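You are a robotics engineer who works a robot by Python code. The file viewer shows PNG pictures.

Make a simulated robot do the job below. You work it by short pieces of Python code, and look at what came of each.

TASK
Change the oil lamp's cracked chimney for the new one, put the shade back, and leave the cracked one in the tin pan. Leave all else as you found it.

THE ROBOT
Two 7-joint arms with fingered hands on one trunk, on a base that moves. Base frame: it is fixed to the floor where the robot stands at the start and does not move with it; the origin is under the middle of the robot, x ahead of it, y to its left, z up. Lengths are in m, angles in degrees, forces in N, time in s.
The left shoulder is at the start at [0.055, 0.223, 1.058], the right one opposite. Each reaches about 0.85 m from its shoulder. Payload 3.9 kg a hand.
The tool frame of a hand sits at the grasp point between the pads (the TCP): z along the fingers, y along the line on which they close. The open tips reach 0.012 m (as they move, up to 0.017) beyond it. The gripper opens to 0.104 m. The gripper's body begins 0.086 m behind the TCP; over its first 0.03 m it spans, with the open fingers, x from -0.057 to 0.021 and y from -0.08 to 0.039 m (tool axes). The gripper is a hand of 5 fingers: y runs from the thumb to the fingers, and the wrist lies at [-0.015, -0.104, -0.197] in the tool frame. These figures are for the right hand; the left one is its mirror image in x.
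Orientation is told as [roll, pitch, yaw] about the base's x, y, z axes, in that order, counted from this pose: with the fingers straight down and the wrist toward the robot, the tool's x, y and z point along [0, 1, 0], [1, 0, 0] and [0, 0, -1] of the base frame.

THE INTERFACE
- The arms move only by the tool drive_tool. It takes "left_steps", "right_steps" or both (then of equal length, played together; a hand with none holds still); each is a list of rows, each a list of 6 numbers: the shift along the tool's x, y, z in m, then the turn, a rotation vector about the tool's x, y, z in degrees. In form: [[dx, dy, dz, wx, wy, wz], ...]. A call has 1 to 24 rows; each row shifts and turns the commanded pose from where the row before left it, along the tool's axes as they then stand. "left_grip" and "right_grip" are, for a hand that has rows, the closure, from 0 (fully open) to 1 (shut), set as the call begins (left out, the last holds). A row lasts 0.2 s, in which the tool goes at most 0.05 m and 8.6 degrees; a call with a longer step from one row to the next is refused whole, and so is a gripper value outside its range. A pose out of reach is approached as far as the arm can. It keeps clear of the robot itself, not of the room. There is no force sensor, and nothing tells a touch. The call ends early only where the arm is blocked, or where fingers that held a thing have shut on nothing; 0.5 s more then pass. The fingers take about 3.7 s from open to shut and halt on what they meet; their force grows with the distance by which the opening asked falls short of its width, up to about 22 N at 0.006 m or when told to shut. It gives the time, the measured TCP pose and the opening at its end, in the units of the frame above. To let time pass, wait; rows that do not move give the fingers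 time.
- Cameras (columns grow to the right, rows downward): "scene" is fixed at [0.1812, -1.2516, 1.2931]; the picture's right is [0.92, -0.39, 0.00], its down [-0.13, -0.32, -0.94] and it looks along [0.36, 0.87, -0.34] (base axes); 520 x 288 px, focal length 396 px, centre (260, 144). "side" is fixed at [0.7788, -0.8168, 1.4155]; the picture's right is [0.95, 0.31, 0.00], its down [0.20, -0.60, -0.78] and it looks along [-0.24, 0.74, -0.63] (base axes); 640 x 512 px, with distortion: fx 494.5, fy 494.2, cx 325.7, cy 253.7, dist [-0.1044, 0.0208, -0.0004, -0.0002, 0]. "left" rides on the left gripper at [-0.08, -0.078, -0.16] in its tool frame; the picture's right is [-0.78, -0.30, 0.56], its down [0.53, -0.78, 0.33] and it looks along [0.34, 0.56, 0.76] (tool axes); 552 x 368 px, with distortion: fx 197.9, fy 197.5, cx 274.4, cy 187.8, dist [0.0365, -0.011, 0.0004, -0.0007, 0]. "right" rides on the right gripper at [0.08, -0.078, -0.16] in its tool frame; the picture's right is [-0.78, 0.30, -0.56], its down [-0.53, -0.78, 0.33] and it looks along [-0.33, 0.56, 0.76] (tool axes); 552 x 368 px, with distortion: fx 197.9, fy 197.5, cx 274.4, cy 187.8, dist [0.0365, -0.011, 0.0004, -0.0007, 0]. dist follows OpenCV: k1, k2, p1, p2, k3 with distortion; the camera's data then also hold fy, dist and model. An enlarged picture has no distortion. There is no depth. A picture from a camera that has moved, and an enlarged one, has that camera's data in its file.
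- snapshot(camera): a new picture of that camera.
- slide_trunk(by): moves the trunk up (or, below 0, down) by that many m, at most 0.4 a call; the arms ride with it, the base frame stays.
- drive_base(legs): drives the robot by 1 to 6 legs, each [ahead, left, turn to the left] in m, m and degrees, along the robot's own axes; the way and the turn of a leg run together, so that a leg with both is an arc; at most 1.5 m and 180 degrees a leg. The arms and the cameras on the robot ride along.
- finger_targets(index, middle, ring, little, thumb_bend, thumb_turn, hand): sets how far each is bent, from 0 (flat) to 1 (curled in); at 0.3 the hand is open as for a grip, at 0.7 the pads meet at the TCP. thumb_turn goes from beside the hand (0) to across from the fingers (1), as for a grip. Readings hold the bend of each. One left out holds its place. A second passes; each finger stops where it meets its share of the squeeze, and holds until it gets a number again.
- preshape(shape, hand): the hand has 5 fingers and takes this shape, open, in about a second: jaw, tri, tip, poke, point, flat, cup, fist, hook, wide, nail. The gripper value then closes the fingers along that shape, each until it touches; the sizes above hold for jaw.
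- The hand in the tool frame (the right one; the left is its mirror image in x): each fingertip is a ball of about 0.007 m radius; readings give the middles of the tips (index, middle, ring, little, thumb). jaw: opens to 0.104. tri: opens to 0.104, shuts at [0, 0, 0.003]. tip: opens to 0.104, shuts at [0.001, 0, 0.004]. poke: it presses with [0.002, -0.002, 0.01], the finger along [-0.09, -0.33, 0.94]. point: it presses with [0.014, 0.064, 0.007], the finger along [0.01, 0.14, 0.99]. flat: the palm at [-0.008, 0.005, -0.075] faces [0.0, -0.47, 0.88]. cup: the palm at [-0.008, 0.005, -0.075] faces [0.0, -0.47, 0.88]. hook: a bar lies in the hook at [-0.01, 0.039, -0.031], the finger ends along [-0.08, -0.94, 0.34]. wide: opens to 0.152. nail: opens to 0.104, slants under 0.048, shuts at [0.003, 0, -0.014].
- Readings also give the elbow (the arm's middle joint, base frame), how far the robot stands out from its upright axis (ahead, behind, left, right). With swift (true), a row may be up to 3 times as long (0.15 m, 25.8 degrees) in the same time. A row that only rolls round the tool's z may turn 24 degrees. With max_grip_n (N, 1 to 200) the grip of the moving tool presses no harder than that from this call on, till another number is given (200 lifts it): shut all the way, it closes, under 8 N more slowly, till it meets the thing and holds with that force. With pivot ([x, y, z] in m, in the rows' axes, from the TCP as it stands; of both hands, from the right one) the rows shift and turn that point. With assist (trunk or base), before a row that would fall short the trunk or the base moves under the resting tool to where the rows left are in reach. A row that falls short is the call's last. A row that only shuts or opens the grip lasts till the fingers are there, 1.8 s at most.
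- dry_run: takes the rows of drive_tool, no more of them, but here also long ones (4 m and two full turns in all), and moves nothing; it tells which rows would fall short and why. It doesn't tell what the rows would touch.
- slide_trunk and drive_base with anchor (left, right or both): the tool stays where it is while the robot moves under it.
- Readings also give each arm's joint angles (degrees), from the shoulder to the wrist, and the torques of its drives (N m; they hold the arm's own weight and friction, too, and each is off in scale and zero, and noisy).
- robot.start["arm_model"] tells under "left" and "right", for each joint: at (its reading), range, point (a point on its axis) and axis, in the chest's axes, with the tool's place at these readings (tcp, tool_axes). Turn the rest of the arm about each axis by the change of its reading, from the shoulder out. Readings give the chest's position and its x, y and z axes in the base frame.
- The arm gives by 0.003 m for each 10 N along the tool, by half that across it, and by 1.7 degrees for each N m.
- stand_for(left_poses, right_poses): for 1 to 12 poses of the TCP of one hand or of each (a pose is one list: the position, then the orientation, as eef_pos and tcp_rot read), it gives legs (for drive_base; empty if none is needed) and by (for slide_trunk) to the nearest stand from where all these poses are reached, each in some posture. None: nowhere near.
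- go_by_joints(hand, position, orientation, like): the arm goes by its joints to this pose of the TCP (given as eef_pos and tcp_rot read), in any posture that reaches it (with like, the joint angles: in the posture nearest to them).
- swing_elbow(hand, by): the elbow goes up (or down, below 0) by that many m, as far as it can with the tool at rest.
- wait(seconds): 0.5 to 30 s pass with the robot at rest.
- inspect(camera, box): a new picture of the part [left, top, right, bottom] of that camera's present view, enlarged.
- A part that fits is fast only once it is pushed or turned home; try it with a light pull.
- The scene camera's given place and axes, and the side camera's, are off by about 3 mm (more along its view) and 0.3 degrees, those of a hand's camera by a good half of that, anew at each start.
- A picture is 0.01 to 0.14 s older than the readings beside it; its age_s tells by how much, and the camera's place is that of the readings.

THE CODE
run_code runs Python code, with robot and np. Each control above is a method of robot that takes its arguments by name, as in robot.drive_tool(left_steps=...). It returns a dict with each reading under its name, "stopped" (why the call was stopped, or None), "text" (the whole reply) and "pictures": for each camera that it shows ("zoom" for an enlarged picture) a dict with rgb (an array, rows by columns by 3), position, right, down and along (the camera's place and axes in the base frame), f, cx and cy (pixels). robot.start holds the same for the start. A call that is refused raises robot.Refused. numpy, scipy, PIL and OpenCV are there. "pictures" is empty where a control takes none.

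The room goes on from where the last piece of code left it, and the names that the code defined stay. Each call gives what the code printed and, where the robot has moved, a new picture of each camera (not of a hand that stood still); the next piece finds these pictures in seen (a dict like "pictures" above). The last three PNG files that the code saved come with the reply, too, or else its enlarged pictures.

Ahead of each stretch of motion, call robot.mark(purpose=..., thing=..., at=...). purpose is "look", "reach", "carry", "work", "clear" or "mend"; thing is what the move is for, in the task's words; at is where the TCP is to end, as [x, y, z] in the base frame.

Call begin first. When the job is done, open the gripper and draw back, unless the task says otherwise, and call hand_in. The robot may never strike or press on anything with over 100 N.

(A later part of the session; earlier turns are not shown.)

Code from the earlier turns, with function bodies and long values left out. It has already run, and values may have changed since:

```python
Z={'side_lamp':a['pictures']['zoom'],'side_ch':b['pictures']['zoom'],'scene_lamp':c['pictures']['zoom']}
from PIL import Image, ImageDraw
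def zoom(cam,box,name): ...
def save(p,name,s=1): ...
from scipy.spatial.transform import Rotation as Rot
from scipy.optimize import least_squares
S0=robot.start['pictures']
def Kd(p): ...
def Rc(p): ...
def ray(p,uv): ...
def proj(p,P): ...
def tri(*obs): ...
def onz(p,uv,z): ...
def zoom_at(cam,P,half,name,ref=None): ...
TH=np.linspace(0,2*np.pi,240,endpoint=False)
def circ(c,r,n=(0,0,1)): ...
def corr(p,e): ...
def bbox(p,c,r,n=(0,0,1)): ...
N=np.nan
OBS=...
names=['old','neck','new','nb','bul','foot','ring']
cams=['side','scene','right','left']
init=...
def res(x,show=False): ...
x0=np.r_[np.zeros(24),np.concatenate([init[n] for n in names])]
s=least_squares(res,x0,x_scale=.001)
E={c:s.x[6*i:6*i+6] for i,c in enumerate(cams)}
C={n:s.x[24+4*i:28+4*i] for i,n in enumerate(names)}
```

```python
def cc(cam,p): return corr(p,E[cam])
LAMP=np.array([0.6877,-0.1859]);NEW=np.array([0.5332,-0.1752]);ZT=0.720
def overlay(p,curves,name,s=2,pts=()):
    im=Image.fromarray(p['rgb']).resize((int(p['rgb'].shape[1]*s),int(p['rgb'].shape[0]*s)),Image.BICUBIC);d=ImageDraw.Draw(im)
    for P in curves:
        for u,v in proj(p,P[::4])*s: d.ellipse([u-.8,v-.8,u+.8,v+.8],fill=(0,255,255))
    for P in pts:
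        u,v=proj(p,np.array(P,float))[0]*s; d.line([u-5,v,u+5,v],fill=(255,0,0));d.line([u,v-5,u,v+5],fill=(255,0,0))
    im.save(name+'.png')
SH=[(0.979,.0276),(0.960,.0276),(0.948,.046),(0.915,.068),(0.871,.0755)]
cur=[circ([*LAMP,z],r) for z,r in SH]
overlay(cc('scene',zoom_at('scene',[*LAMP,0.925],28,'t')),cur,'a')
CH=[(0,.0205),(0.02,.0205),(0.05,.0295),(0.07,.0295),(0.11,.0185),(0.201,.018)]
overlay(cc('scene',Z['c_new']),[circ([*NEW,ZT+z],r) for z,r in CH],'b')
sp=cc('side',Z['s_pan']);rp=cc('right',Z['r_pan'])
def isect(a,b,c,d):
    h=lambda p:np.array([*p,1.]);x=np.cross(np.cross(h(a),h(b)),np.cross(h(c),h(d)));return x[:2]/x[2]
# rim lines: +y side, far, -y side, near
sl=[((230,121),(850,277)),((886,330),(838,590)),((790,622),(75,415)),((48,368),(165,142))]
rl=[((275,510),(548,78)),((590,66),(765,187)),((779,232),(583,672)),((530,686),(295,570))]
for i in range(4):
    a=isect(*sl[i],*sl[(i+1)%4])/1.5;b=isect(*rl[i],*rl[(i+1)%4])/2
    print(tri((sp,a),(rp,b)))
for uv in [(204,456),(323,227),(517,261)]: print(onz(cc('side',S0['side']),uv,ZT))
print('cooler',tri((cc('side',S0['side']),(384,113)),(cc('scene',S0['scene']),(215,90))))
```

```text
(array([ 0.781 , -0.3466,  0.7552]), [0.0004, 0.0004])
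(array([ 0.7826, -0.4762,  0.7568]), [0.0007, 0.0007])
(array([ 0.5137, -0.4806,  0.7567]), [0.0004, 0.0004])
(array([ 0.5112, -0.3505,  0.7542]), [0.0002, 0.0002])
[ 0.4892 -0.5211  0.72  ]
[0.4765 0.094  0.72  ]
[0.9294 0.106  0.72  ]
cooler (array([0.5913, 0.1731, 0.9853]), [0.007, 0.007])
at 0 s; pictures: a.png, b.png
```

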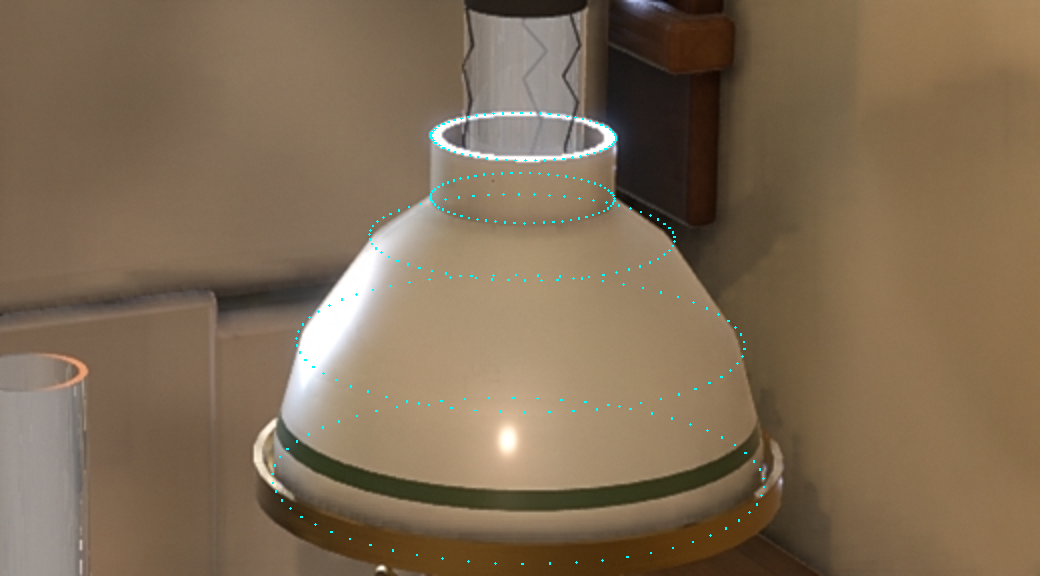

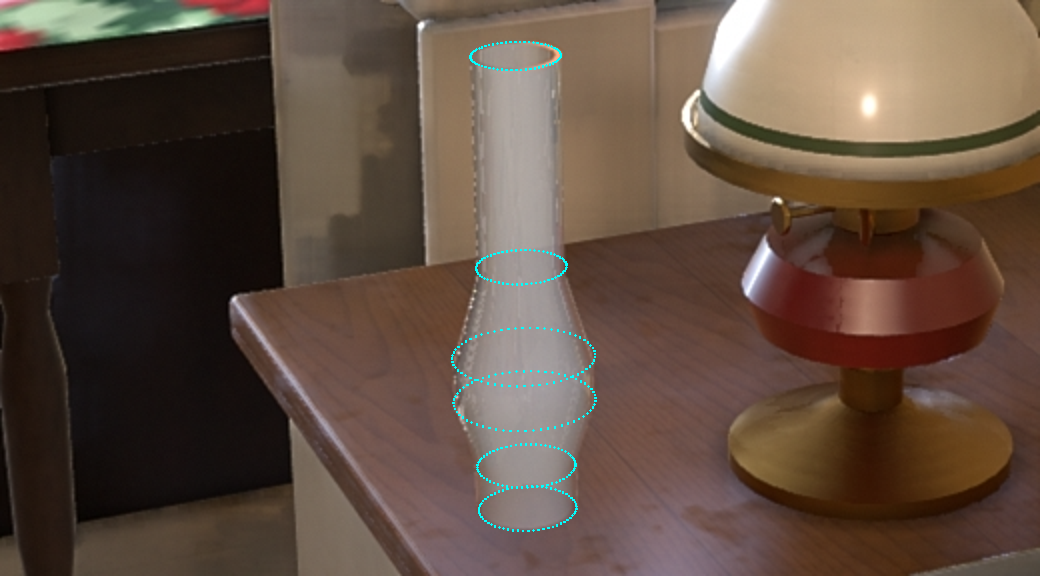

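```python
R0=np.array([[0,1,0],[1,0,0],[0,0,-1.]]).T
def rpy2R(a): return Rot.from_euler('xyz',a,degrees=True).as_matrix()@R0
def R2rpy(R): return Rot.from_matrix(R@R0.T).as_euler('xyz',degrees=True)
UP=np.array([0,0,1.])
def gR(hand,psi,th):
    psi,th=np.radians([psi,th]);a=np.array([np.cos(psi),np.sin(psi),0])
    z=a*np.sin(th)-UP*np.cos(th);x=UP*np.sin(th)+a*np.cos(th)
    if hand=='left':x=-x
    return np.array([x,np.cross(z,x),z]).T
last=robot.start
def meas(h,r=None):
    r=r or last;return np.array(r[h+'_eef_pos'],float),rpy2R(r[h+'_tcp_rot'])
CMD={h:meas(h) for h in('left','right')}
AM=robot.start['arm_model']
def fk(h,q,r=None):
    r=r or last;m=AM[h];R=np.eye(3);t=np.zeros(3);pts=[]
    for i in range(7):
        p=np.array(m['point'][i]);ax=np.array(m['axis'][i]);ax/=np.linalg.norm(ax)
        pts.append(R@p+t)
        Ri=Rot.from_rotvec(ax*np.radians(q[i]-m['at'][i])).as_matrix()
        t=t+R@(p-Ri@p);R=R@Ri
    Cx=np.array(r['chest axes']).T;c=np.array(r['chest position'])
    return Cx@(R@np.array(m['tcp'])+t)+c,Cx@R@np.array(m['tool_axes']).T,np.array(pts)@Cx.T+c
def ik(h,P,R,q0,w=2e-5):
    lo,hi=np.array(AM[h]['range']).T;q0=np.clip(q0,lo+.1,hi-.1)
    def f(q):
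        p,Rr,_=fk(h,q);return np.r_[p-P,.2*Rot.from_matrix(Rr@R.T).as_rotvec(),w*(q-q0)]
    s=least_squares(f,q0,bounds=(lo,hi));return s.x,np.linalg.norm(s.fun[:6])
def rows_of(start,poses):
    p,R=start;out=[]
    for P,Q in poses:
        out.append([*(R.T@(P-p)),*np.degrees(Rot.from_matrix(R.T@Q).as_rotvec())]);p,R=P,Q
    return [[float(x) for x in r] for r in out]
ql=np.array(last['left_joint angles']);qr=np.array(last['right_joint angles'])
print(fk('left',ql)[0],fk('right',qr)[0])
for psi in(-60,-75,-90,-105):
  for th in(35,45):
    q=ql
    for z in(1.17,.972):
        q,e=ik('left',np.r_[LAMP,z],gR('left',psi,th),q);pp=fk('left',q)[2]
        print(psi,th,z,q.round(0),round(e,4),'elb',pp[3].round(2),'wr',pp[5].round(2))
for psi in(30,50,70):
  for th in(60,75,90):
    q=qr
    for P in([*LAMP,1.06],[*LAMP,.985],[*NEW,.87]):
        q,e=ik('right',np.array(P),gR('right',psi,th),q);pp=fk('right',q)[2]
        print(psi,th,P[2],q.round(0),round(e,4),'elb',pp[3].round(2),'wr',pp[5].round(2))
```

```text
[0.5763 0.0536 1.1037] [ 0.4408 -0.41    1.1055]
-60 35 1.17 [127. -23. -89.  20.  79. -68.  89.] 0.0169 elb [0.31 0.08 1.2 ] wr [ 0.52 -0.11  1.31]
-60 35 0.972 [ 112.  -15. -101.   44.   67.  -61.  112.] 0.0 elb [0.36 0.12 1.12] wr [ 0.53 -0.13  1.12]
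-60 45 1.17 [117. -22. -52.  28.  38. -72.  92.] 0.0 elb [0.33 0.08 1.16] wr [ 0.52 -0.11  1.3 ]
-60 45 0.972 [ 90. -11. -64.  56.  25. -70. 109.] 0.0 elb [0.37 0.14 1.02] wr [ 0.52 -0.11  1.1 ]
-75 35 1.17 [126. -23. -86.  13.  89. -63.  67.] 0.0117 elb [0.32 0.08 1.19] wr [ 0.54 -0.08  1.31]
-75 35 0.972 [110. -10. -99.  47.  73. -51.  94.] 0.0 elb [0.37 0.15 1.12] wr [ 0.55 -0.09  1.12]
-75 45 1.17 [115. -19. -46.  28.  46. -67.  74.] 0.0 elb [0.35 0.1  1.15] wr [ 0.55 -0.07  1.3 ]
-75 45 0.972 [ 87.  -9. -56.  56.  33. -61.  88.] 0.0 elb [0.37 0.16 1.  ] wr [ 0.55 -0.07  1.1 ]
-90 35 1.17 [123. -23. -52.   7.  68. -63.  45.] 0.0169 elb [0.32 0.08 1.19] wr [ 0.56 -0.05  1.31]
-90 35 0.972 [ 96. -11. -62.  41.  57. -58.  62.] 0.0 elb [0.37 0.14 1.05] wr [ 0.58 -0.06  1.12]
-90 45 1.17 [120. -22. -39.   8.  62. -60.  45.] 0.0033 elb [0.33 0.09 1.18] wr [ 0.58 -0.03  1.3 ]
-90 45 0.972 [ 87.  -9. -50.  49.  49. -56.  62.] 0.0 elb [0.37 0.16 1.  ] wr [ 0.58 -0.04  1.1 ]
-105 35 1.17 [121. -21. -40.   7.  68. -63.  27.] 0.0306 elb [0.33 0.09 1.18] wr [ 0.58 -0.02  1.3 ]
-105 35 0.972 [105. -23. -61.   4.  88. -54.  16.] 0.004 elb [0.35 0.08 1.1 ] wr [ 0.62 -0.04  1.13]
-105 45 1.17 [118. -19. -35.   7.  72. -61.  27.] 0.0222 elb [0.34 0.1  1.17] wr [ 0.6  -0.01  1.28]
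-105 45 0.972 [103. -22. -34.   2.  73. -53.  11.] 0.0079 elb [0.35 0.09 1.09] wr [ 0.64 -0.02  1.1 ]
30 60 1.06 [ 71.  22. -30. 100.   8. -90. 107.] 0.0 elb [ 0.33 -0.34  0.93] wr [ 0.48 -0.18  1.15]
30 60 0.985 [ 61.  24. -31. 102.   4. -83. 111.] 0.0 elb [ 0.3  -0.35  0.88] wr [ 0.48 -0.18  1.07]
30 60 0.87 [ 32.  33. -35. 132. -11. -87. 123.] 0.0 elb [ 0.18 -0.39  0.8 ] wr [ 0.33 -0.17  0.96]
30 75 1.06 [ 59.  17. -21. 105.  -3. -76. 110.] 0.0 elb [ 0.31 -0.31  0.87] wr [ 0.47 -0.19  1.1 ]
30 75 0.985 [ 49.  18. -22. 105.  -8. -67. 114.] 0.0 elb [ 0.27 -0.32  0.83] wr [ 0.47 -0.19  1.02]
30 75 0.87 [ 15.  22. -23. 130. -26. -64. 123.] 0.0 elb [ 0.1  -0.34  0.75] wr [ 0.31 -0.18  0.91]
30 90 1.06 [ 47.  -1.  -5. 106. -14. -55. 100.] 0.0 elb [ 0.27 -0.22  0.81] wr [ 0.46 -0.19  1.04]
30 90 0.985 [ 38.  -1.  -4. 104. -16. -44. 103.] 0.0 elb [ 0.23 -0.22  0.78] wr [ 0.46 -0.19  0.97]
30 90 0.87 [  2.  -5.  -5. 125. -24. -29. 105.] 0.0 elb [ 0.03 -0.19  0.73] wr [ 0.31 -0.18  0.85]
50 60 1.06 [ 67.  24. -19.  97.  28. -78.  86.] 0.0 elb [ 0.32 -0.35  0.92] wr [ 0.49 -0.26  1.15]
50 60 0.985 [ 57.  25. -19.  99.  25. -70.  87.] 0.0 elb [ 0.29 -0.36  0.87] wr [ 0.49 -0.26  1.07]
50 60 0.87 [ 21.  30. -13. 130.  14. -67.  94.] 0.0 elb [ 0.13 -0.38  0.78] wr [ 0.34 -0.24  0.96]
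50 75 1.06 [ 56.  16.  -7. 101.  24. -67.  84.] 0.0 elb [ 0.3  -0.31  0.86] wr [ 0.48 -0.27  1.1 ]
50 75 0.985 [ 46.  16.  -7. 101.  23. -57.  82.] 0.0 elb [ 0.26 -0.31  0.82] wr [ 0.48 -0.27  1.02]
50 75 0.87 [ 10.  15.  -2. 128.  18. -49.  82.] 0.0 elb [ 0.08 -0.31  0.74] wr [ 0.33 -0.26  0.91]
50 90 1.06 [ 49.   3.   6. 102.  24. -55.  74.] 0.0 elb [ 0.28 -0.24  0.82] wr [ 0.48 -0.27  1.04]
50 90 0.985 [ 40.   3.   5. 100.  28. -44.  69.] 0.0 elb [ 0.24 -0.24  0.79] wr [ 0.48 -0.27  0.97]
50 90 0.87 [  5.   5.   4. 122.  34. -31.  65.] 0.0 elb [ 0.05 -0.25  0.73] wr [ 0.33 -0.26  0.85]
70 60 1.06 [ 70.  28. -17.  85.  54. -71.  63.] 0.0 elb [ 0.32 -0.37  0.93] wr [ 0.53 -0.32  1.15]
70 60 0.985 [ 60.  29. -16.  87.  53. -64.  60.] 0.0 elb [ 0.29 -0.38  0.89] wr [ 0.53 -0.32  1.07]
70 60 0.87 [ 22.  33.  -4. 121.  47. -59.  66.] 0.0 elb [ 0.14 -0.4   0.79] wr [ 0.37 -0.31  0.96]
70 75 1.06 [ 61.  24.  -7.  88.  57. -62.  63.] 0.0 elb [ 0.3  -0.36  0.89] wr [ 0.52 -0.33  1.1 ]
70 75 0.985 [ 52.  23.  -6.  88.  59. -55.  56.] 0.0 elb [ 0.27 -0.35  0.85] wr [ 0.52 -0.33  1.02]
70 75 0.87 [ 15.  23.   4. 117.  58. -49.  55.] 0.0 elb [ 0.1  -0.35  0.76] wr [ 0.37 -0.32  0.91]
70 90 1.06 [ 54.  17.   1.  88.  61. -54.  59.] 0.0 elb [ 0.29 -0.32  0.85] wr [ 0.52 -0.34  1.04]
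70 90 0.985 [ 46.  16.   2.  86.  67. -48.  48.] 0.0 elb [ 0.26 -0.31  0.82] wr [ 0.52 -0.34  0.97]
70 90 0.87 [ 12.  13.  10. 112.  74. -45.  39.] 0.0 elb [ 0.09 -0.3   0.74] wr [ 0.37 -0.32  0.85]
at 0 s; pictures: none, as the robot has not moved
```

```python
def layR(th,psi=0,tilt=0,roll=0):
    # right hand holding a chimney (grasp tilt th); chimney top points along -X turned by psi, hand on top
    u=Rot.from_euler('z',psi,degrees=True).apply([-np.cos(np.radians(tilt)),0,np.sin(np.radians(tilt))])
    a=-UP-(-UP@u)*u;a/=np.linalg.norm(a);a=Rot.from_rotvec(u*np.radians(roll)).apply(a)
    t=np.radians(th);z=a*np.sin(t)-u*np.cos(t);x=u*np.sin(t)+a*np.cos(t)
    return np.array([x,np.cross(z,x),z]).T
def ikm(h,P,R,q0):
    lo,hi=np.array(AM[h]['range']).T;mid=(lo+hi)/2;hr=(hi-lo)/2
    def f(q):
        p,Rr,_=fk(h,q);return np.r_[p-P,.2*Rot.from_matrix(Rr@R.T).as_rotvec(),2e-3*((q-mid)/hr)**3]
    s=least_squares(f,np.clip(q0,lo+1,hi-1),bounds=(lo,hi));return s.x,np.linalg.norm(s.fun[:6])
for d in([0,0,0],[0.0,-0.15,0],[0.04,-0.15,0],[0.06,-0.12,0]):
    d=np.array(d);print('shift',d)
    for h,n,P,R in [('left','hi',[*LAMP,1.175],gR('left',-85,35)),('left','lo',[*LAMP,.972],gR('left',-85,35)),
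      ('right','old',[*LAMP,.99],gR('right',65,65)),('right','new',[*NEW,.88],gR('right',65,65)),('right','lay65',[.61,-.413,.745],layR(65)),('right','lay90',[.61,-.413,.745],layR(90))]:
        q,e=ikm(h,np.array(P)-d,R,np.array([70,20,-30,70,50,-60,60.]));pp=fk(h,q)[2]+d
        print(' ',h,n,q.round(0),round(e,4),'elb',pp[3].round(2),'wr',pp[5].round(2))
def pl(P,R): return [float(x) for x in [*P,*R2rpy(R)]]
r=robot.stand_for(left_poses=[pl([*LAMP,1.175],gR('left',-85,35)),pl([*LAMP,.972],gR('left',-85,35))],right_poses=[pl([*LAMP,.99],gR('right',65,65)),pl([*NEW,.88],gR('right',65,65)),pl([.61,-.413,.745],layR(65))])
print(r['text'] if isinstance(r,dict) else r)
save(zoom('side',[330,0,600,260],'cool_s'),'a',1.5);save(zoom('scene',[160,0,330,150],'cool_c'),'b',2)
save(zoom('side',[20,60,240,240],'hand_s'),'c',1.5)
```

```text
shift [0 0 0]
  left hi [125. -23. -79.   8.  92. -62.  52.] 0.0155 elb [0.32 0.08 1.19] wr [ 0.56 -0.06  1.31]
  left lo [102.  -8. -79.  44.  66. -54.  74.] 0.0 elb [0.38 0.15 1.08] wr [ 0.57 -0.07  1.12]
  right old [ 63.  40. -33.  92.  55. -49.  79.] 0.0 elb [ 0.27 -0.43  0.92] wr [ 0.51 -0.31  1.06]
  right new [ 20.  37.  -8. 124.  40. -51.  80.] 0.0 elb [ 0.12 -0.42  0.8 ] wr [ 0.36 -0.3   0.95]
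  right lay65 [  61.   49.  -38.   53.   99.  -76. -110.] 0.0 elb [ 0.24 -0.46  0.93] wr [ 0.54 -0.52  0.93]
  right lay90 [  85.   30.  -47.    8.   87.  -95. -115.] 0.0139 elb [ 0.34 -0.37  1.  ] wr [ 0.61 -0.51  0.95]
shift [ 0.   -0.15  0.  ]
  left hi [119.   5. -69.  43.  81. -71.  57.] 0.0 elb [0.36 0.08 1.18] wr [ 0.57 -0.07  1.33]
  left lo [ 96.  16. -71.  69.  64. -59.  71.] 0.0 elb [0.37 0.15 1.05] wr [ 0.57 -0.07  1.12]
  right old [ 66.  22. -39.  93.  32. -56.  95.] 0.0 elb [ 0.32 -0.49  0.9 ] wr [ 0.51 -0.31  1.06]
  right new [ 31.  20. -31. 124.  11. -62.  95.] 0.0 elb [ 0.19 -0.48  0.78] wr [ 0.36 -0.3   0.95]
  right lay65 [ 59.  45. -46.  76.  92. -64. -86.] 0.0 elb [ 0.25 -0.6   0.91] wr [ 0.54 -0.52  0.93]
  right lay90 [ 78.  33. -62.  44. 103. -84. -86.] 0.0 elb [ 0.32 -0.54  0.96] wr [ 0.63 -0.52  0.94]
shift [ 0.04 -0.15  0.  ]
  left hi [119.  12. -71.  59.  81. -73.  67.] 0.0 elb [0.4  0.12 1.18] wr [ 0.57 -0.07  1.33]
  left lo [ 95.  21. -72.  82.  61. -62.  79.] 0.0 elb [0.41 0.17 1.04] wr [ 0.57 -0.07  1.12]
  right old [ 62.  24. -37. 103.  29. -62.  98.] 0.0 elb [ 0.35 -0.49  0.89] wr [ 0.51 -0.31  1.06]
  right new [ 26.  20. -31. 131.   8. -65.  96.] 0.0 elb [ 0.2  -0.48  0.77] wr [ 0.36 -0.3   0.95]
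  right lay65 [ 53.  51. -44.  87.  92. -61. -82.] 0.0 elb [ 0.26 -0.62  0.91] wr [ 0.54 -0.52  0.93]
  right lay90 [ 73.  42. -63.  62. 105. -80. -78.] 0.0 elb [ 0.33 -0.58  0.96] wr [ 0.63 -0.52  0.94]
shift [ 0.06 -0.12  0.  ]
  left hi [121.  11. -73.  63.  81. -73.  73.] 0.0 elb [0.42 0.14 1.18] wr [ 0.57 -0.07  1.33]
  left lo [ 96.  18. -74.  84.  59. -64.  85.] 0.0 elb [0.43 0.19 1.05] wr [ 0.57 -0.07  1.12]
  right old [ 59.  28. -34. 108.  32. -63.  97.] 0.0 elb [ 0.35 -0.49  0.88] wr [ 0.51 -0.31  1.06]
  right new [ 20.  24. -25. 136.  12. -64.  93.] 0.0 elb [ 0.19 -0.47  0.76] wr [ 0.36 -0.3   0.95]
  right lay65 [ 48.  55. -39.  89.  94. -62. -85.] 0.0 elb [ 0.25 -0.61  0.92] wr [ 0.54 -0.52  0.93]
  right lay90 [ 72.  47. -63.  66. 107. -80. -80.] 0.0 elb [ 0.33 -0.57  0.96] wr [ 0.63 -0.52  0.94]
legs: [[0.15, -0.075, 0.0]]
by: 0.1
at 0 s; pictures: scene, side, a.png, b.png, c.png
```

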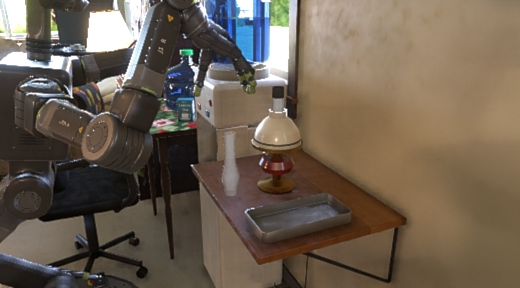

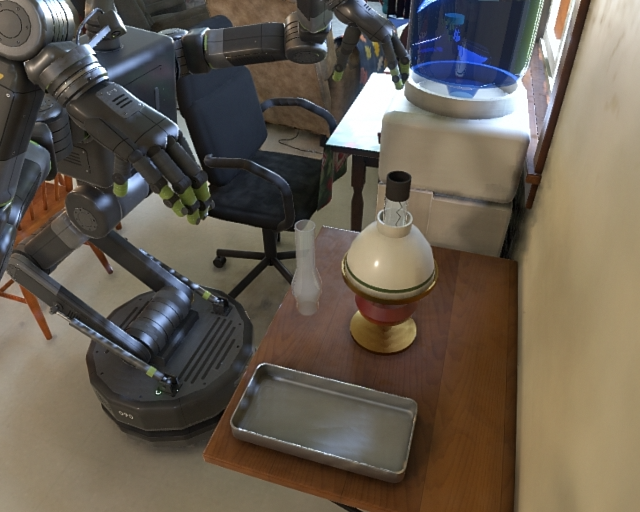

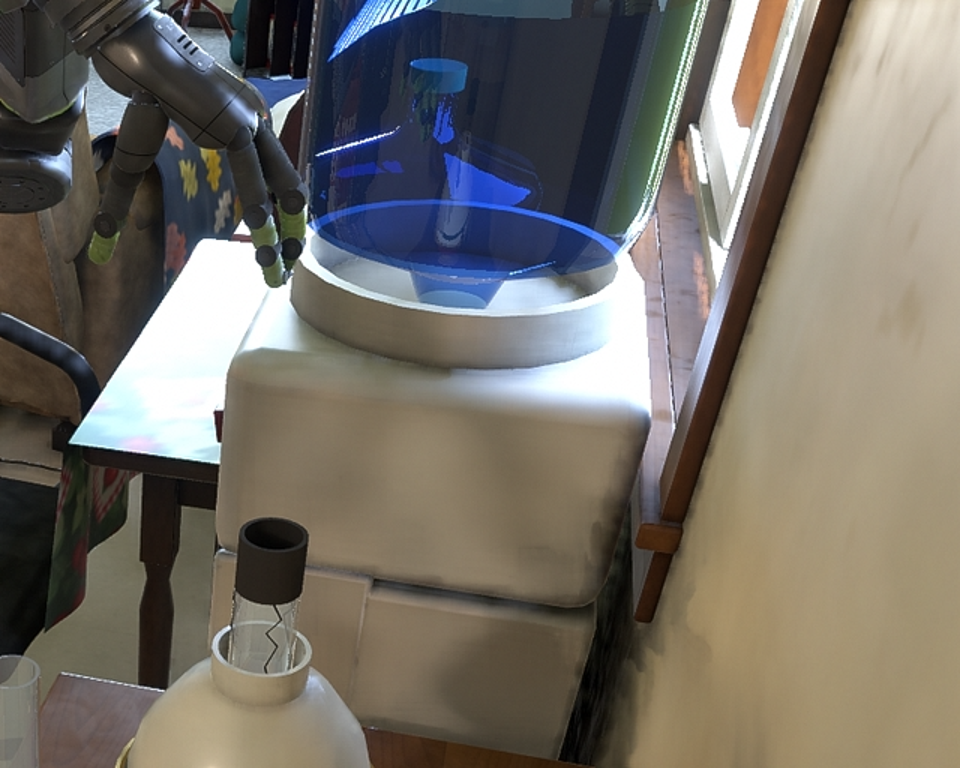

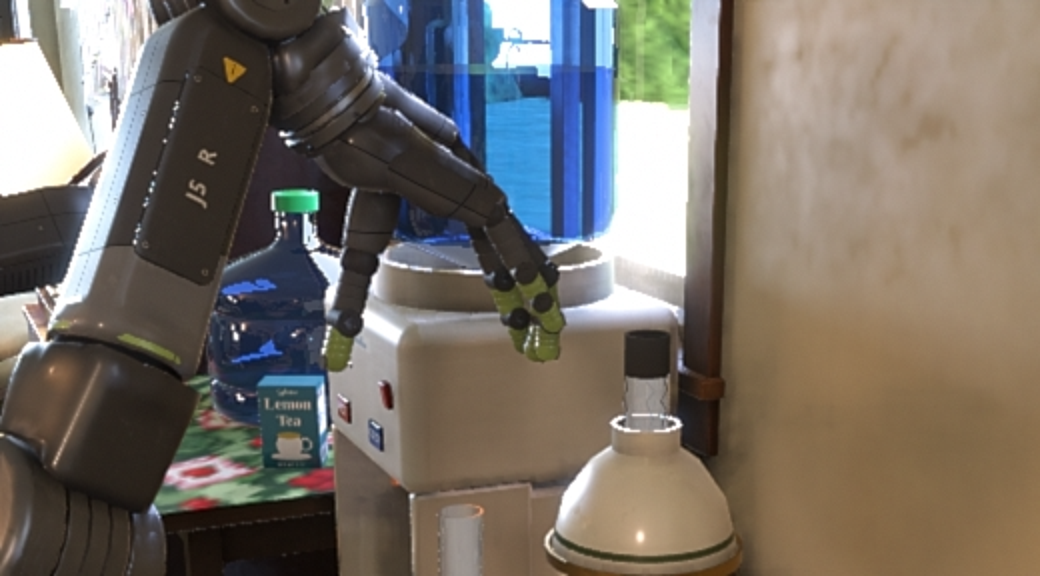

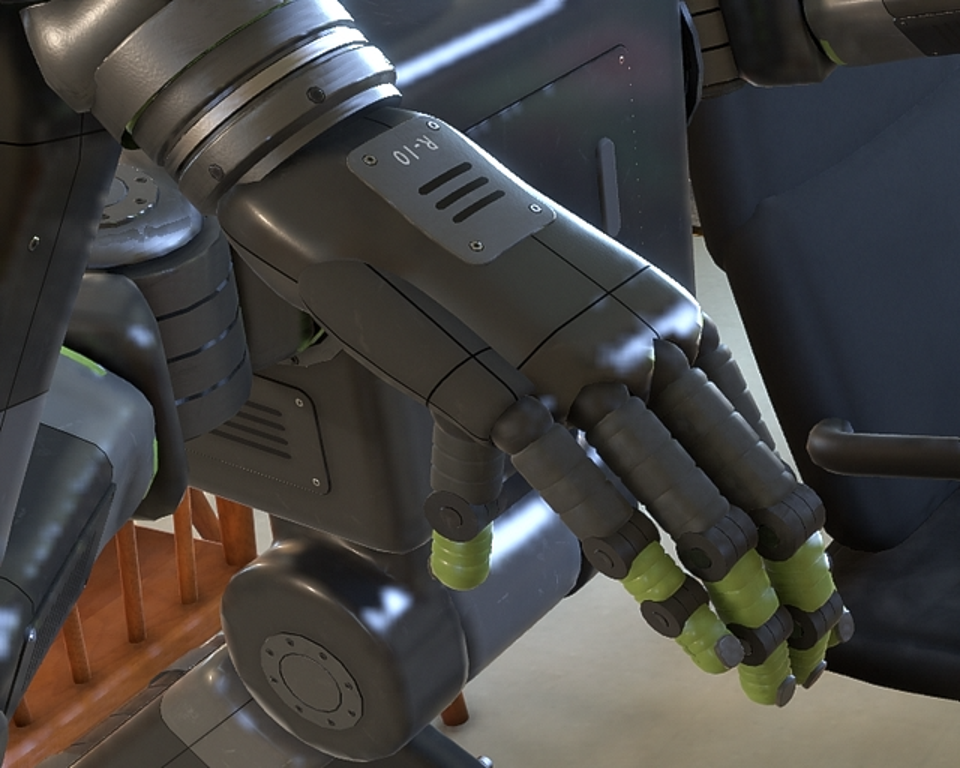

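```python
print('right-side furniture on floor',onz(S0['right'],(247,317),0),onz(S0['right'],(247,317),.4),onz(S0['right'],(258,232),0))
def show(r,hs=('left','right')):
    global last;last=r
    print('t',r['clock'],'stopped',r['stopped'],'base',r['robot x, y, heading'],'chest',r['chest position'])
    for h in hs:
        p,R=meas(h,r);cp,cR=CMD[h]
        print(h,p,r[h+'_tcp_rot'],'err mm',((p-cp)*1000).round(1),'deg',np.degrees(Rot.from_matrix(R@cR.T).as_rotvec()).round(1),'open',r[h+'_opening'],'bend',r[h+'_bend'])
        print('  q',r[h+'_joint angles'],'tq',r[h+'_joint torques'],'elbow',r[h+'_elbow'])
        print('  tips',r[h+'_fingertips'])
def tipsW(h,r=None):
    r=r or last;p,R=meas(h,r);return np.array(r[h+'_fingertips'])@R.T+p
assert onz(S0['right'],(247,317),.4)[1]<-0.6
robot.mark(purpose='reach',thing='shade',at=[0.688,-0.186,0.975])
r=robot.drive_base(legs=[[0.04,-0.15,0]]);last=r
r=robot.preshape(shape='tri',hand='left');last=r
CMD={h:meas(h) for h in('left','right')}
show(r)
```

```text
right-side furniture on floor [ 0.38   -1.0211  0.    ] [ 0.3754 -0.8032  0.4   ] [ 0.8758 -0.8897  0.    ]
t 2.8 stopped None base [0.038, -0.1517, -0.2] chest [0.057, -0.1525, 1.0648]
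left [ 0.6185 -0.0976  1.1032] [0.2, 0.1, 0.0] err mm [0. 0. 0.] deg [0. 0. 0.] open 0.1023 bend [0.31, 0.3, 0.93, 0.93, 0.3, 0.97]
  q [104.8, 12.1, -50.8, 80.4, 51.8, -111.5, 49.9] tq [14.84, -0.79, 7.67, 1.17, -0.57, 0.65, -0.02] elbow [0.4137, 0.1289, 1.1028]
  tips [[-0.0072, 0.0579, 0.003], [0.009, 0.0594, 0.0034], [0.0252, -0.0085, -0.0532], [0.0369, -0.0092, -0.0567], [-0.0007, -0.0589, 0.0017]]
right [ 0.483  -0.5627  1.1042] [0.1, 0.1, 0.1] err mm [0. 0. 0.] deg [0. 0. 0.] open 0.1039 bend [0.3, 0.3, 0.3, 0.3, 0.3, 0.97]
  q [87.2, 64.6, -21.6, 102.9, 75.0, -115.2, 23.2] tq [10.62, 2.52, 3.96, 2.27, -0.32, 0.94, 0.2] elbow [0.2427, -0.667, 1.0458]
  tips [[0.006, 0.0579, 0.0029], [-0.011, 0.0594, 0.0036], [-0.0275, 0.059, 0.0007], [-0.0433, 0.0567, -0.0195], [-0.0004, -0.0589, 0.002]]
at 3 s; pictures: scene, right, left, side
```

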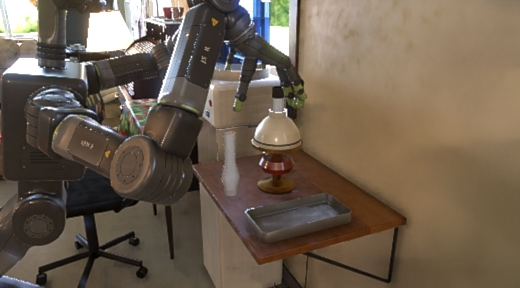

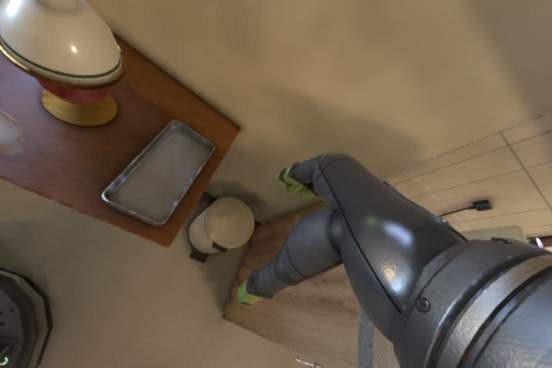

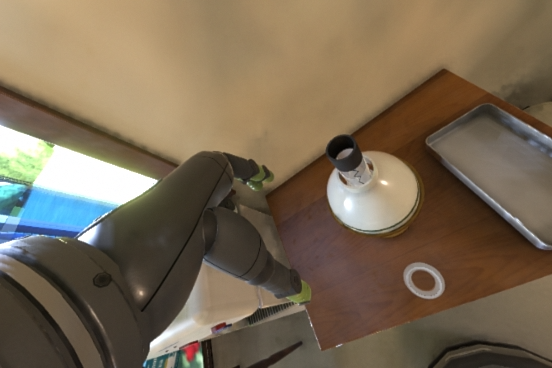

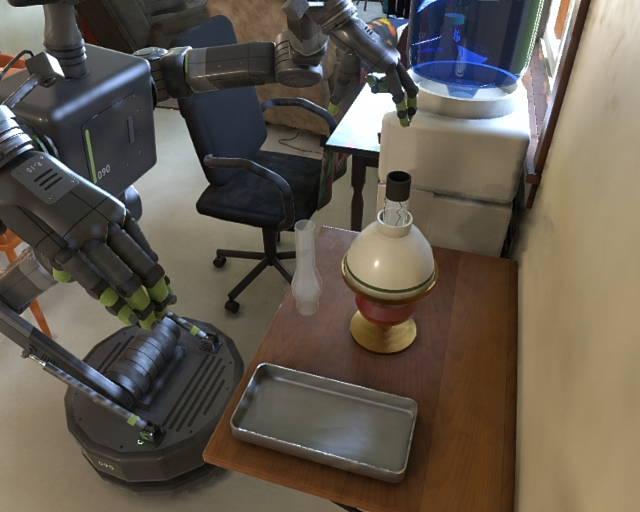

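```python
p,R=meas('left')
pts=list(tipsW('left'))+[p+R@np.array([.027,.002,-.031]),p]
overlay(cc('side',zoom_at('side',p+[0,0,.03],50,'t1')),[],'a',1.5,pts)
overlay(cc('scene',zoom_at('scene',p+[0,0,.03],30,'t2')),[],'b',2,pts)
cur=[circ(C[n][:3],C[n][3]) for n in('old','neck','ring','new')]
overlay(cc('left',zoom('left',[300,120,470,310],'t3')),cur,'c',2)
```

```text
at 3 s; pictures: a.png, b.png, c.png
```

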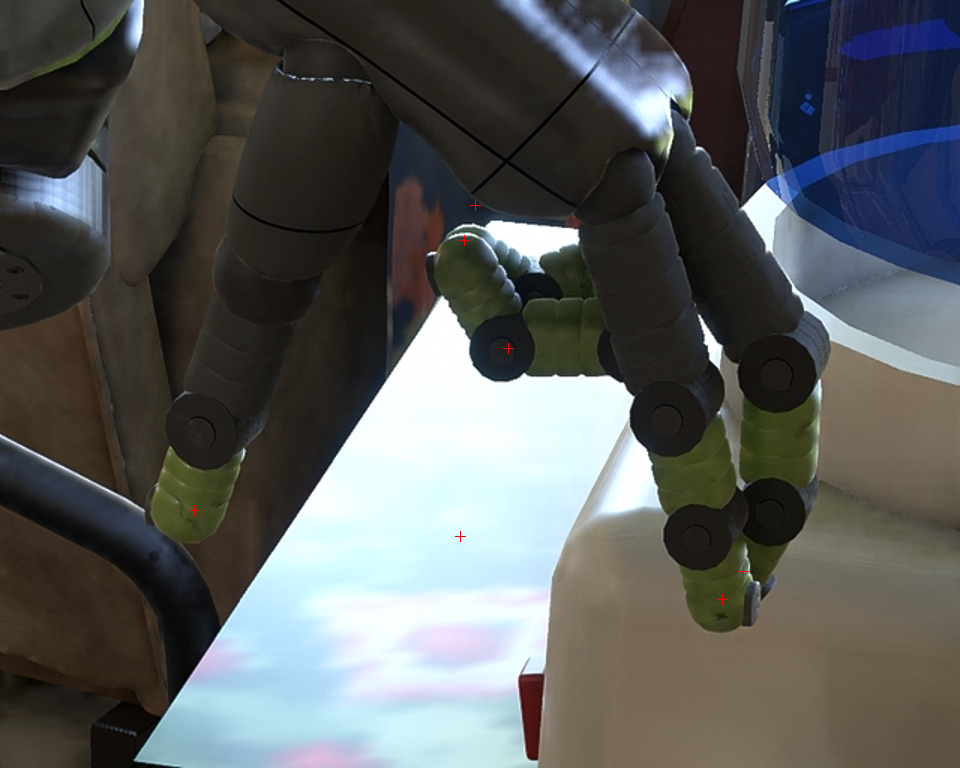

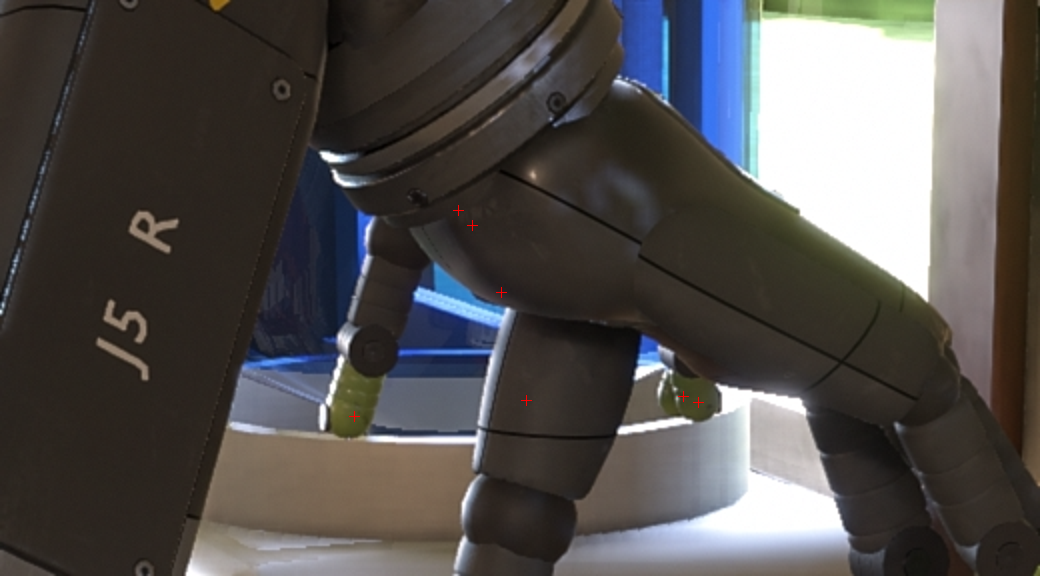

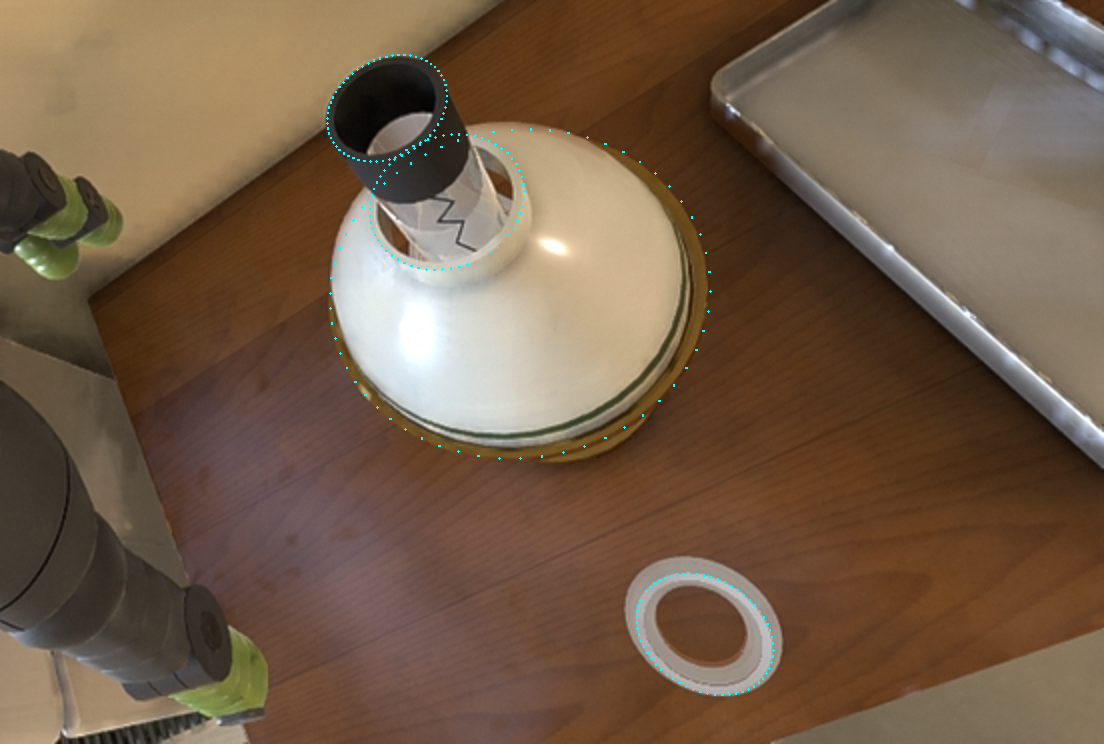

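```python
from scipy.interpolate import PchipInterpolator
from scipy.spatial.transform import RotationSpline, Slerp
def path(start,wps,v=0.03,w=7.0,n=None,ease=(True,True)):
    W=[start]+[(np.array(p,float),R) for p,R in wps]
    d=[max(np.linalg.norm(b[0]-a[0])/v,np.degrees(Rot.from_matrix(a[1].T@b[1]).magnitude())/w,1e-3) for a,b in zip(W,W[1:])]
    s=np.r_[0,np.cumsum(d)]
    fp=PchipInterpolator(s,np.array([x[0] for x in W]));fr=Slerp(s,Rot.from_matrix(np.array([x[1] for x in W])))
    ss=np.linspace(0,s[-1],600);P=fp(ss);Q=fr(ss)
    c=np.r_[0,np.cumsum(np.maximum(np.linalg.norm(np.diff(P,axis=0),axis=1)/v,np.degrees((Q[:-1].inv()*Q[1:]).magnitude())/w)+1e-9)]
    def prof(m):
        a=np.ones(m)
        for i,k in enumerate((.35,.7)):
            if i<m:
                if ease[0]:a[i]=min(a[i],k)
                if ease[1]:a[-1-i]=min(a[-1-i],k)
        return a
    m=n or next(m for m in range(1,400) if prof(m).sum()>=c[-1])
    t=np.cumsum(prof(m));t=t/t[-1]*c[-1];si=np.clip(np.interp(t,c,ss),0,s[-1])
    return [(fp(x),fr(x).as_matrix()) for x in si]
def go(left=None,right=None,dry=False,**kw):
    global last
    PP={h:p for h,p in(('left',left),('right',right)) if p}
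    n=len(next(iter(PP.values())))
    for i in range(0,n,24):
        a={h+'_steps':rows_of(CMD[h],p[i:i+24]) for h,p in PP.items()}
        if dry:
            k=int(np.ceil(n/24));a={h+'_steps':rows_of(CMD[h],p[::-1][::k][::-1]) for h,p in PP.items()}
            r=robot.dry_run(**a);print('dry',n,r['text']);return r
        r=robot.drive_tool(**a,**kw);last=r
        for h,p in PP.items():CMD[h]=p[i:i+24][-1]
        if r['stopped']:
            print('STOPPED',r['text']);break
    show(r,tuple(PP));return r
PSI_L=-85;RL=gR('left',PSI_L,35);aL=np.array([np.cos(np.radians(PSI_L)),np.sin(np.radians(PSI_L)),0])
GL=np.r_[LAMP,0.9785]-0.004*aL
pa=path(CMD['left'],[(GL-0.055*aL+[0,0,.035],gR('left',PSI_L,30)),(GL,RL)],v=0.022,w=5)
r=go(left=pa,dry=True)
```

```text
dry 12 every row is in reach
left fingertips at the last pose, as now bent (base frame): [[0.745, -0.185, 0.981], [0.745, -0.171, 0.97], [0.674, -0.131, 1.008], [0.672, -0.12, 1.004], [0.628, -0.188, 0.977]]
at 3 s; pictures: scene, side
```

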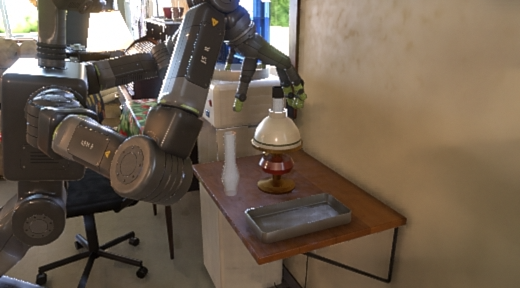

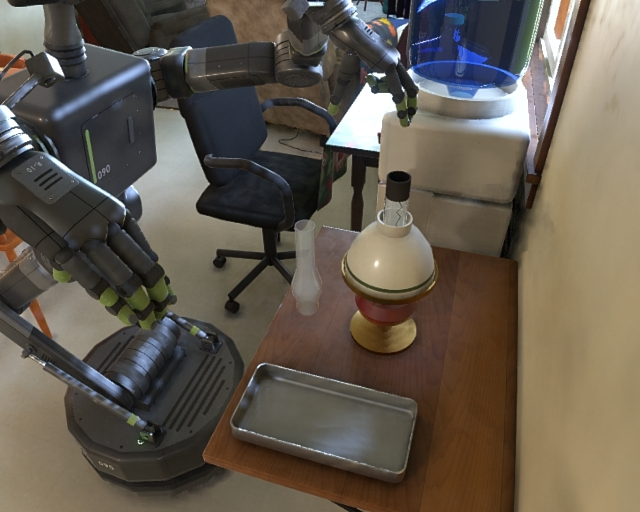

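```python
robot.mark(purpose='reach',thing='shade',at=[float(x) for x in GL])
r=go(left=pa,left_grip=0.25)
print(tipsW('left'))
def views(P,h1=50,h2=30,cur=(),pts=()):
    overlay(cc('side',zoom_at('side',P,h1,'t1')),cur,'a',1.5,pts)
    overlay(cc('scene',zoom_at('scene',P,h2,'t2')),cur,'b',2,pts)
views([*LAMP,1.0],pts=list(tipsW('left')))
save(zoom('left',[170,90,410,330],'t3'),'c',2)
```

```text
t 6.4 stopped None base [0.038, -0.1517, -0.2] chest [0.0571, -0.1526, 1.0648]
left [ 0.6867 -0.1814  0.9794] [-35.0, 0.1, 5.0] err mm [-0.7  0.5  0.9] deg [-0.   0.1  0. ] open 0.0789 bend [0.4, 0.4, 0.95, 0.96, 0.4, 0.99]
  q [81.5, 13.6, -47.3, 82.5, 47.0, -77.0, 68.2] tq [14.96, -1.41, 8.91, 3.48, -0.39, 1.01, -0.1] elbow [0.4049, 0.1327, 0.9755]
  tips [[-0.0095, 0.0461, 0.0039], [0.0091, 0.0451, 0.0036], [0.0248, -0.0073, -0.0553], [0.0361, -0.0083, -0.0625], [-0.0001, -0.0465, 0.0028]]
[[ 0.7335 -0.1874  0.9816]
 [ 0.7311 -0.1721  0.9712]
 [ 0.6749 -0.1302  1.0105]
 [ 0.6728 -0.1169  1.0099]
 [ 0.6405 -0.1871  0.9772]]
at 6 s; pictures: scene, left, side, a.png, b.png, c.png
```

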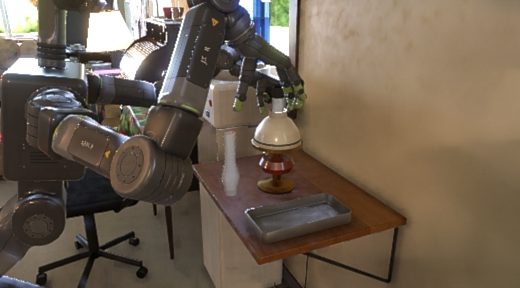

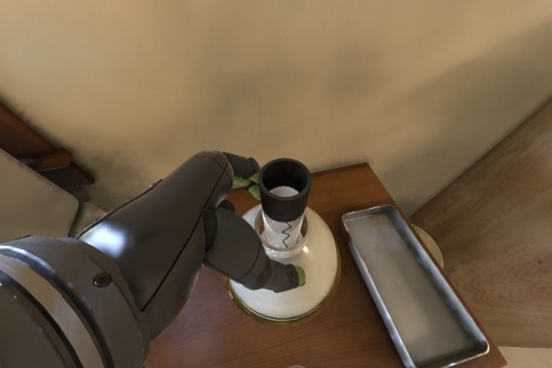

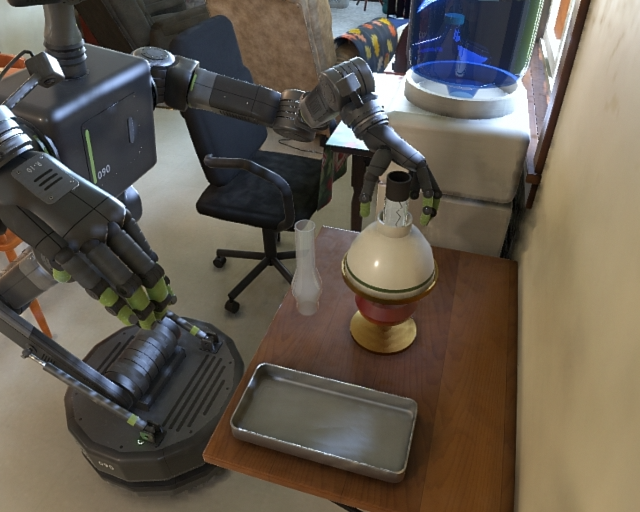

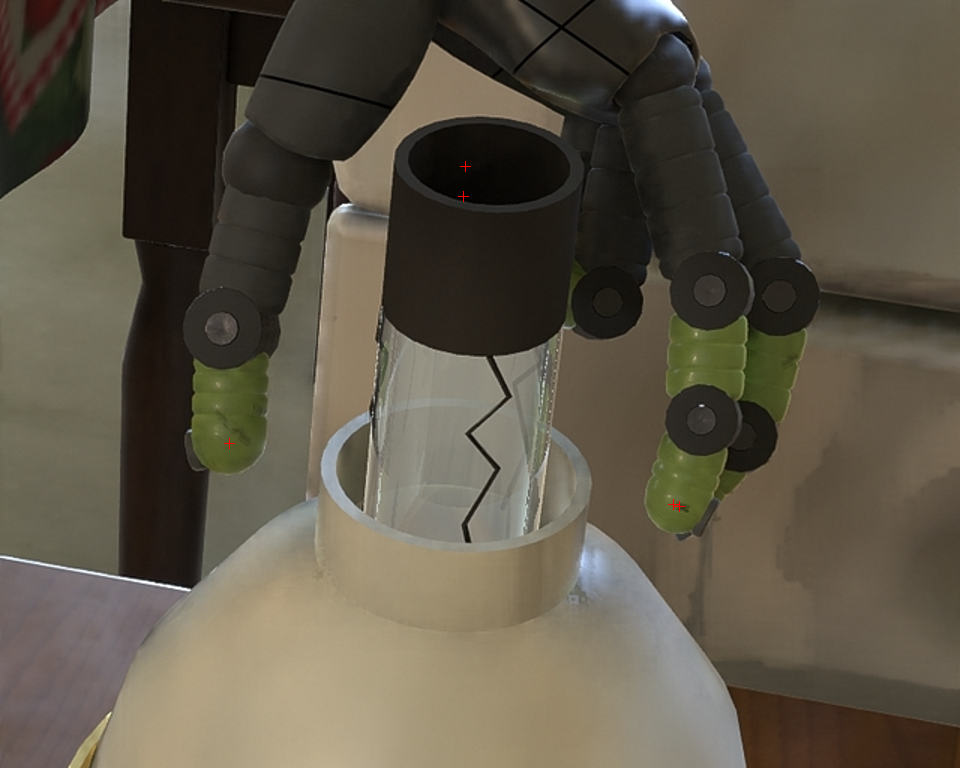

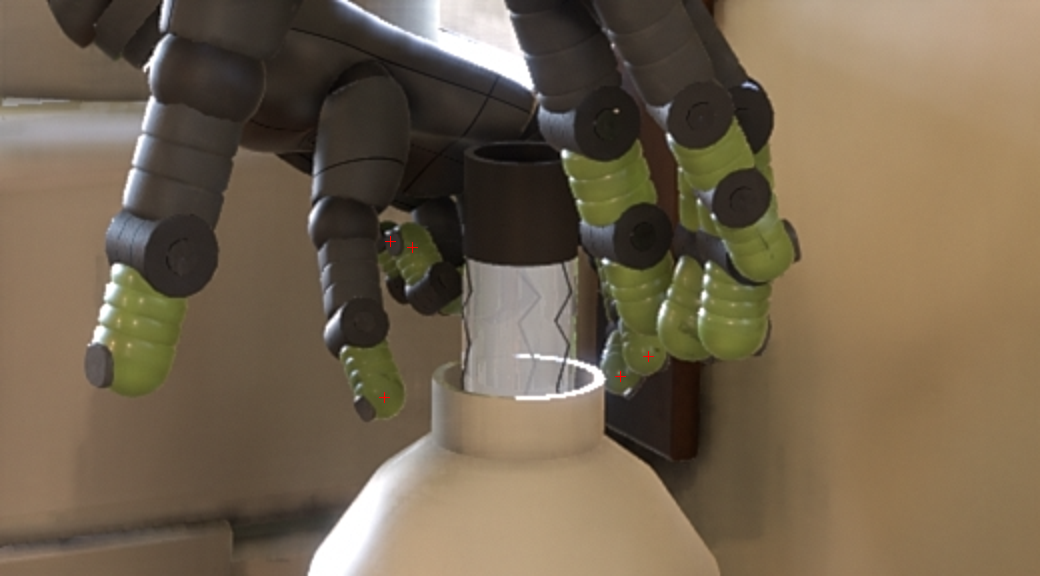

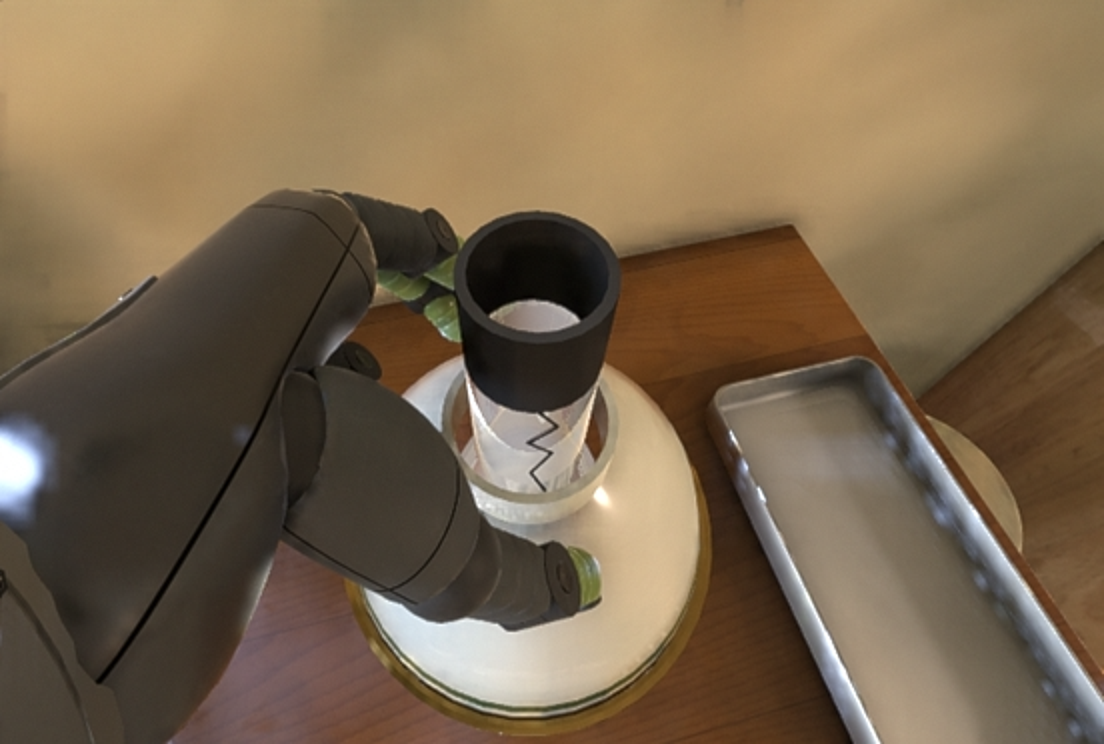

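```python
GL=GL+[0.001,-0.002,-0.0062]
robot.mark(purpose='reach',thing='shade',at=[float(x) for x in GL])
r=go(left=path(CMD['left'],[(GL,RL)],n=2),left_grip=0.33)
r=go(left=[CMD['left']],left_grip=1.0,max_grip_n=15)
print(tipsW('left'))
cur=[circ(C[n][:3],C[n][3]) for n in('old','neck','ring')]
views([*LAMP,0.98],cur=cur,pts=list(tipsW('left')))
overlay(cc('left',zoom('left',[170,90,410,330],'t3')),cur,'c',2)
```

```text
t 7.2 stopped None base [0.038, -0.1517, -0.2] chest [0.0572, -0.1526, 1.0647]
left [ 0.6881 -0.1833  0.973 ] [-35.0, 0.1, 5.0] err mm [-0.3  0.6  0.7] deg [-0.   0.1  0. ] open 0.0622 bend [0.45, 0.46, 0.96, 0.97, 0.46, 1.0]
  q [81.0, 13.3, -47.6, 82.3, 46.5, -76.4, 68.2] tq [14.98, -2.15, 8.5, 4.11, -0.39, 1.03, -0.09] elbow [0.4064, 0.1355, 0.9697]
  tips [[-0.0097, 0.0396, 0.0044], [0.0091, 0.0382, 0.0044], [0.0246, -0.0071, -0.0574], [0.0372, -0.009, -0.0622], [0.0009, -0.0358, 0.0038]]
t 9.0 stopped None base [0.0379, -0.1517, -0.2] chest [0.0573, -0.1527, 1.0647]
left [ 0.6882 -0.1835  0.973 ] [-35.0, 0.1, 5.0] err mm [-0.2  0.4  0.7] deg [-0.   0.1  0. ] open 0.0469 bend [0.53, 0.53, 0.98, 0.99, 0.51, 1.0]
  q [81.0, 13.3, -47.6, 82.3, 46.4, -76.4, 68.2] tq [15.75, -1.53, 8.45, 4.01, -0.45, 1.05, -0.12] elbow [0.4064, 0.1355, 0.9697]
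  tips [[-0.0094, 0.0287, 0.0042], [0.0089, 0.0287, 0.0042], [0.0256, -0.0075, -0.0606], [0.0367, -0.0077, -0.0657], [0.0004, -0.0349, 0.0027]]
[[ 0.7177 -0.1911  0.9749]
 [ 0.7164 -0.1761  0.9644]
 [ 0.6759 -0.1286  1.008 ]
 [ 0.6747 -0.1167  1.0058]
 [ 0.6535 -0.1878  0.9706]]
at 9 s; pictures: scene, left, side, a.png, b.png, c.png
```

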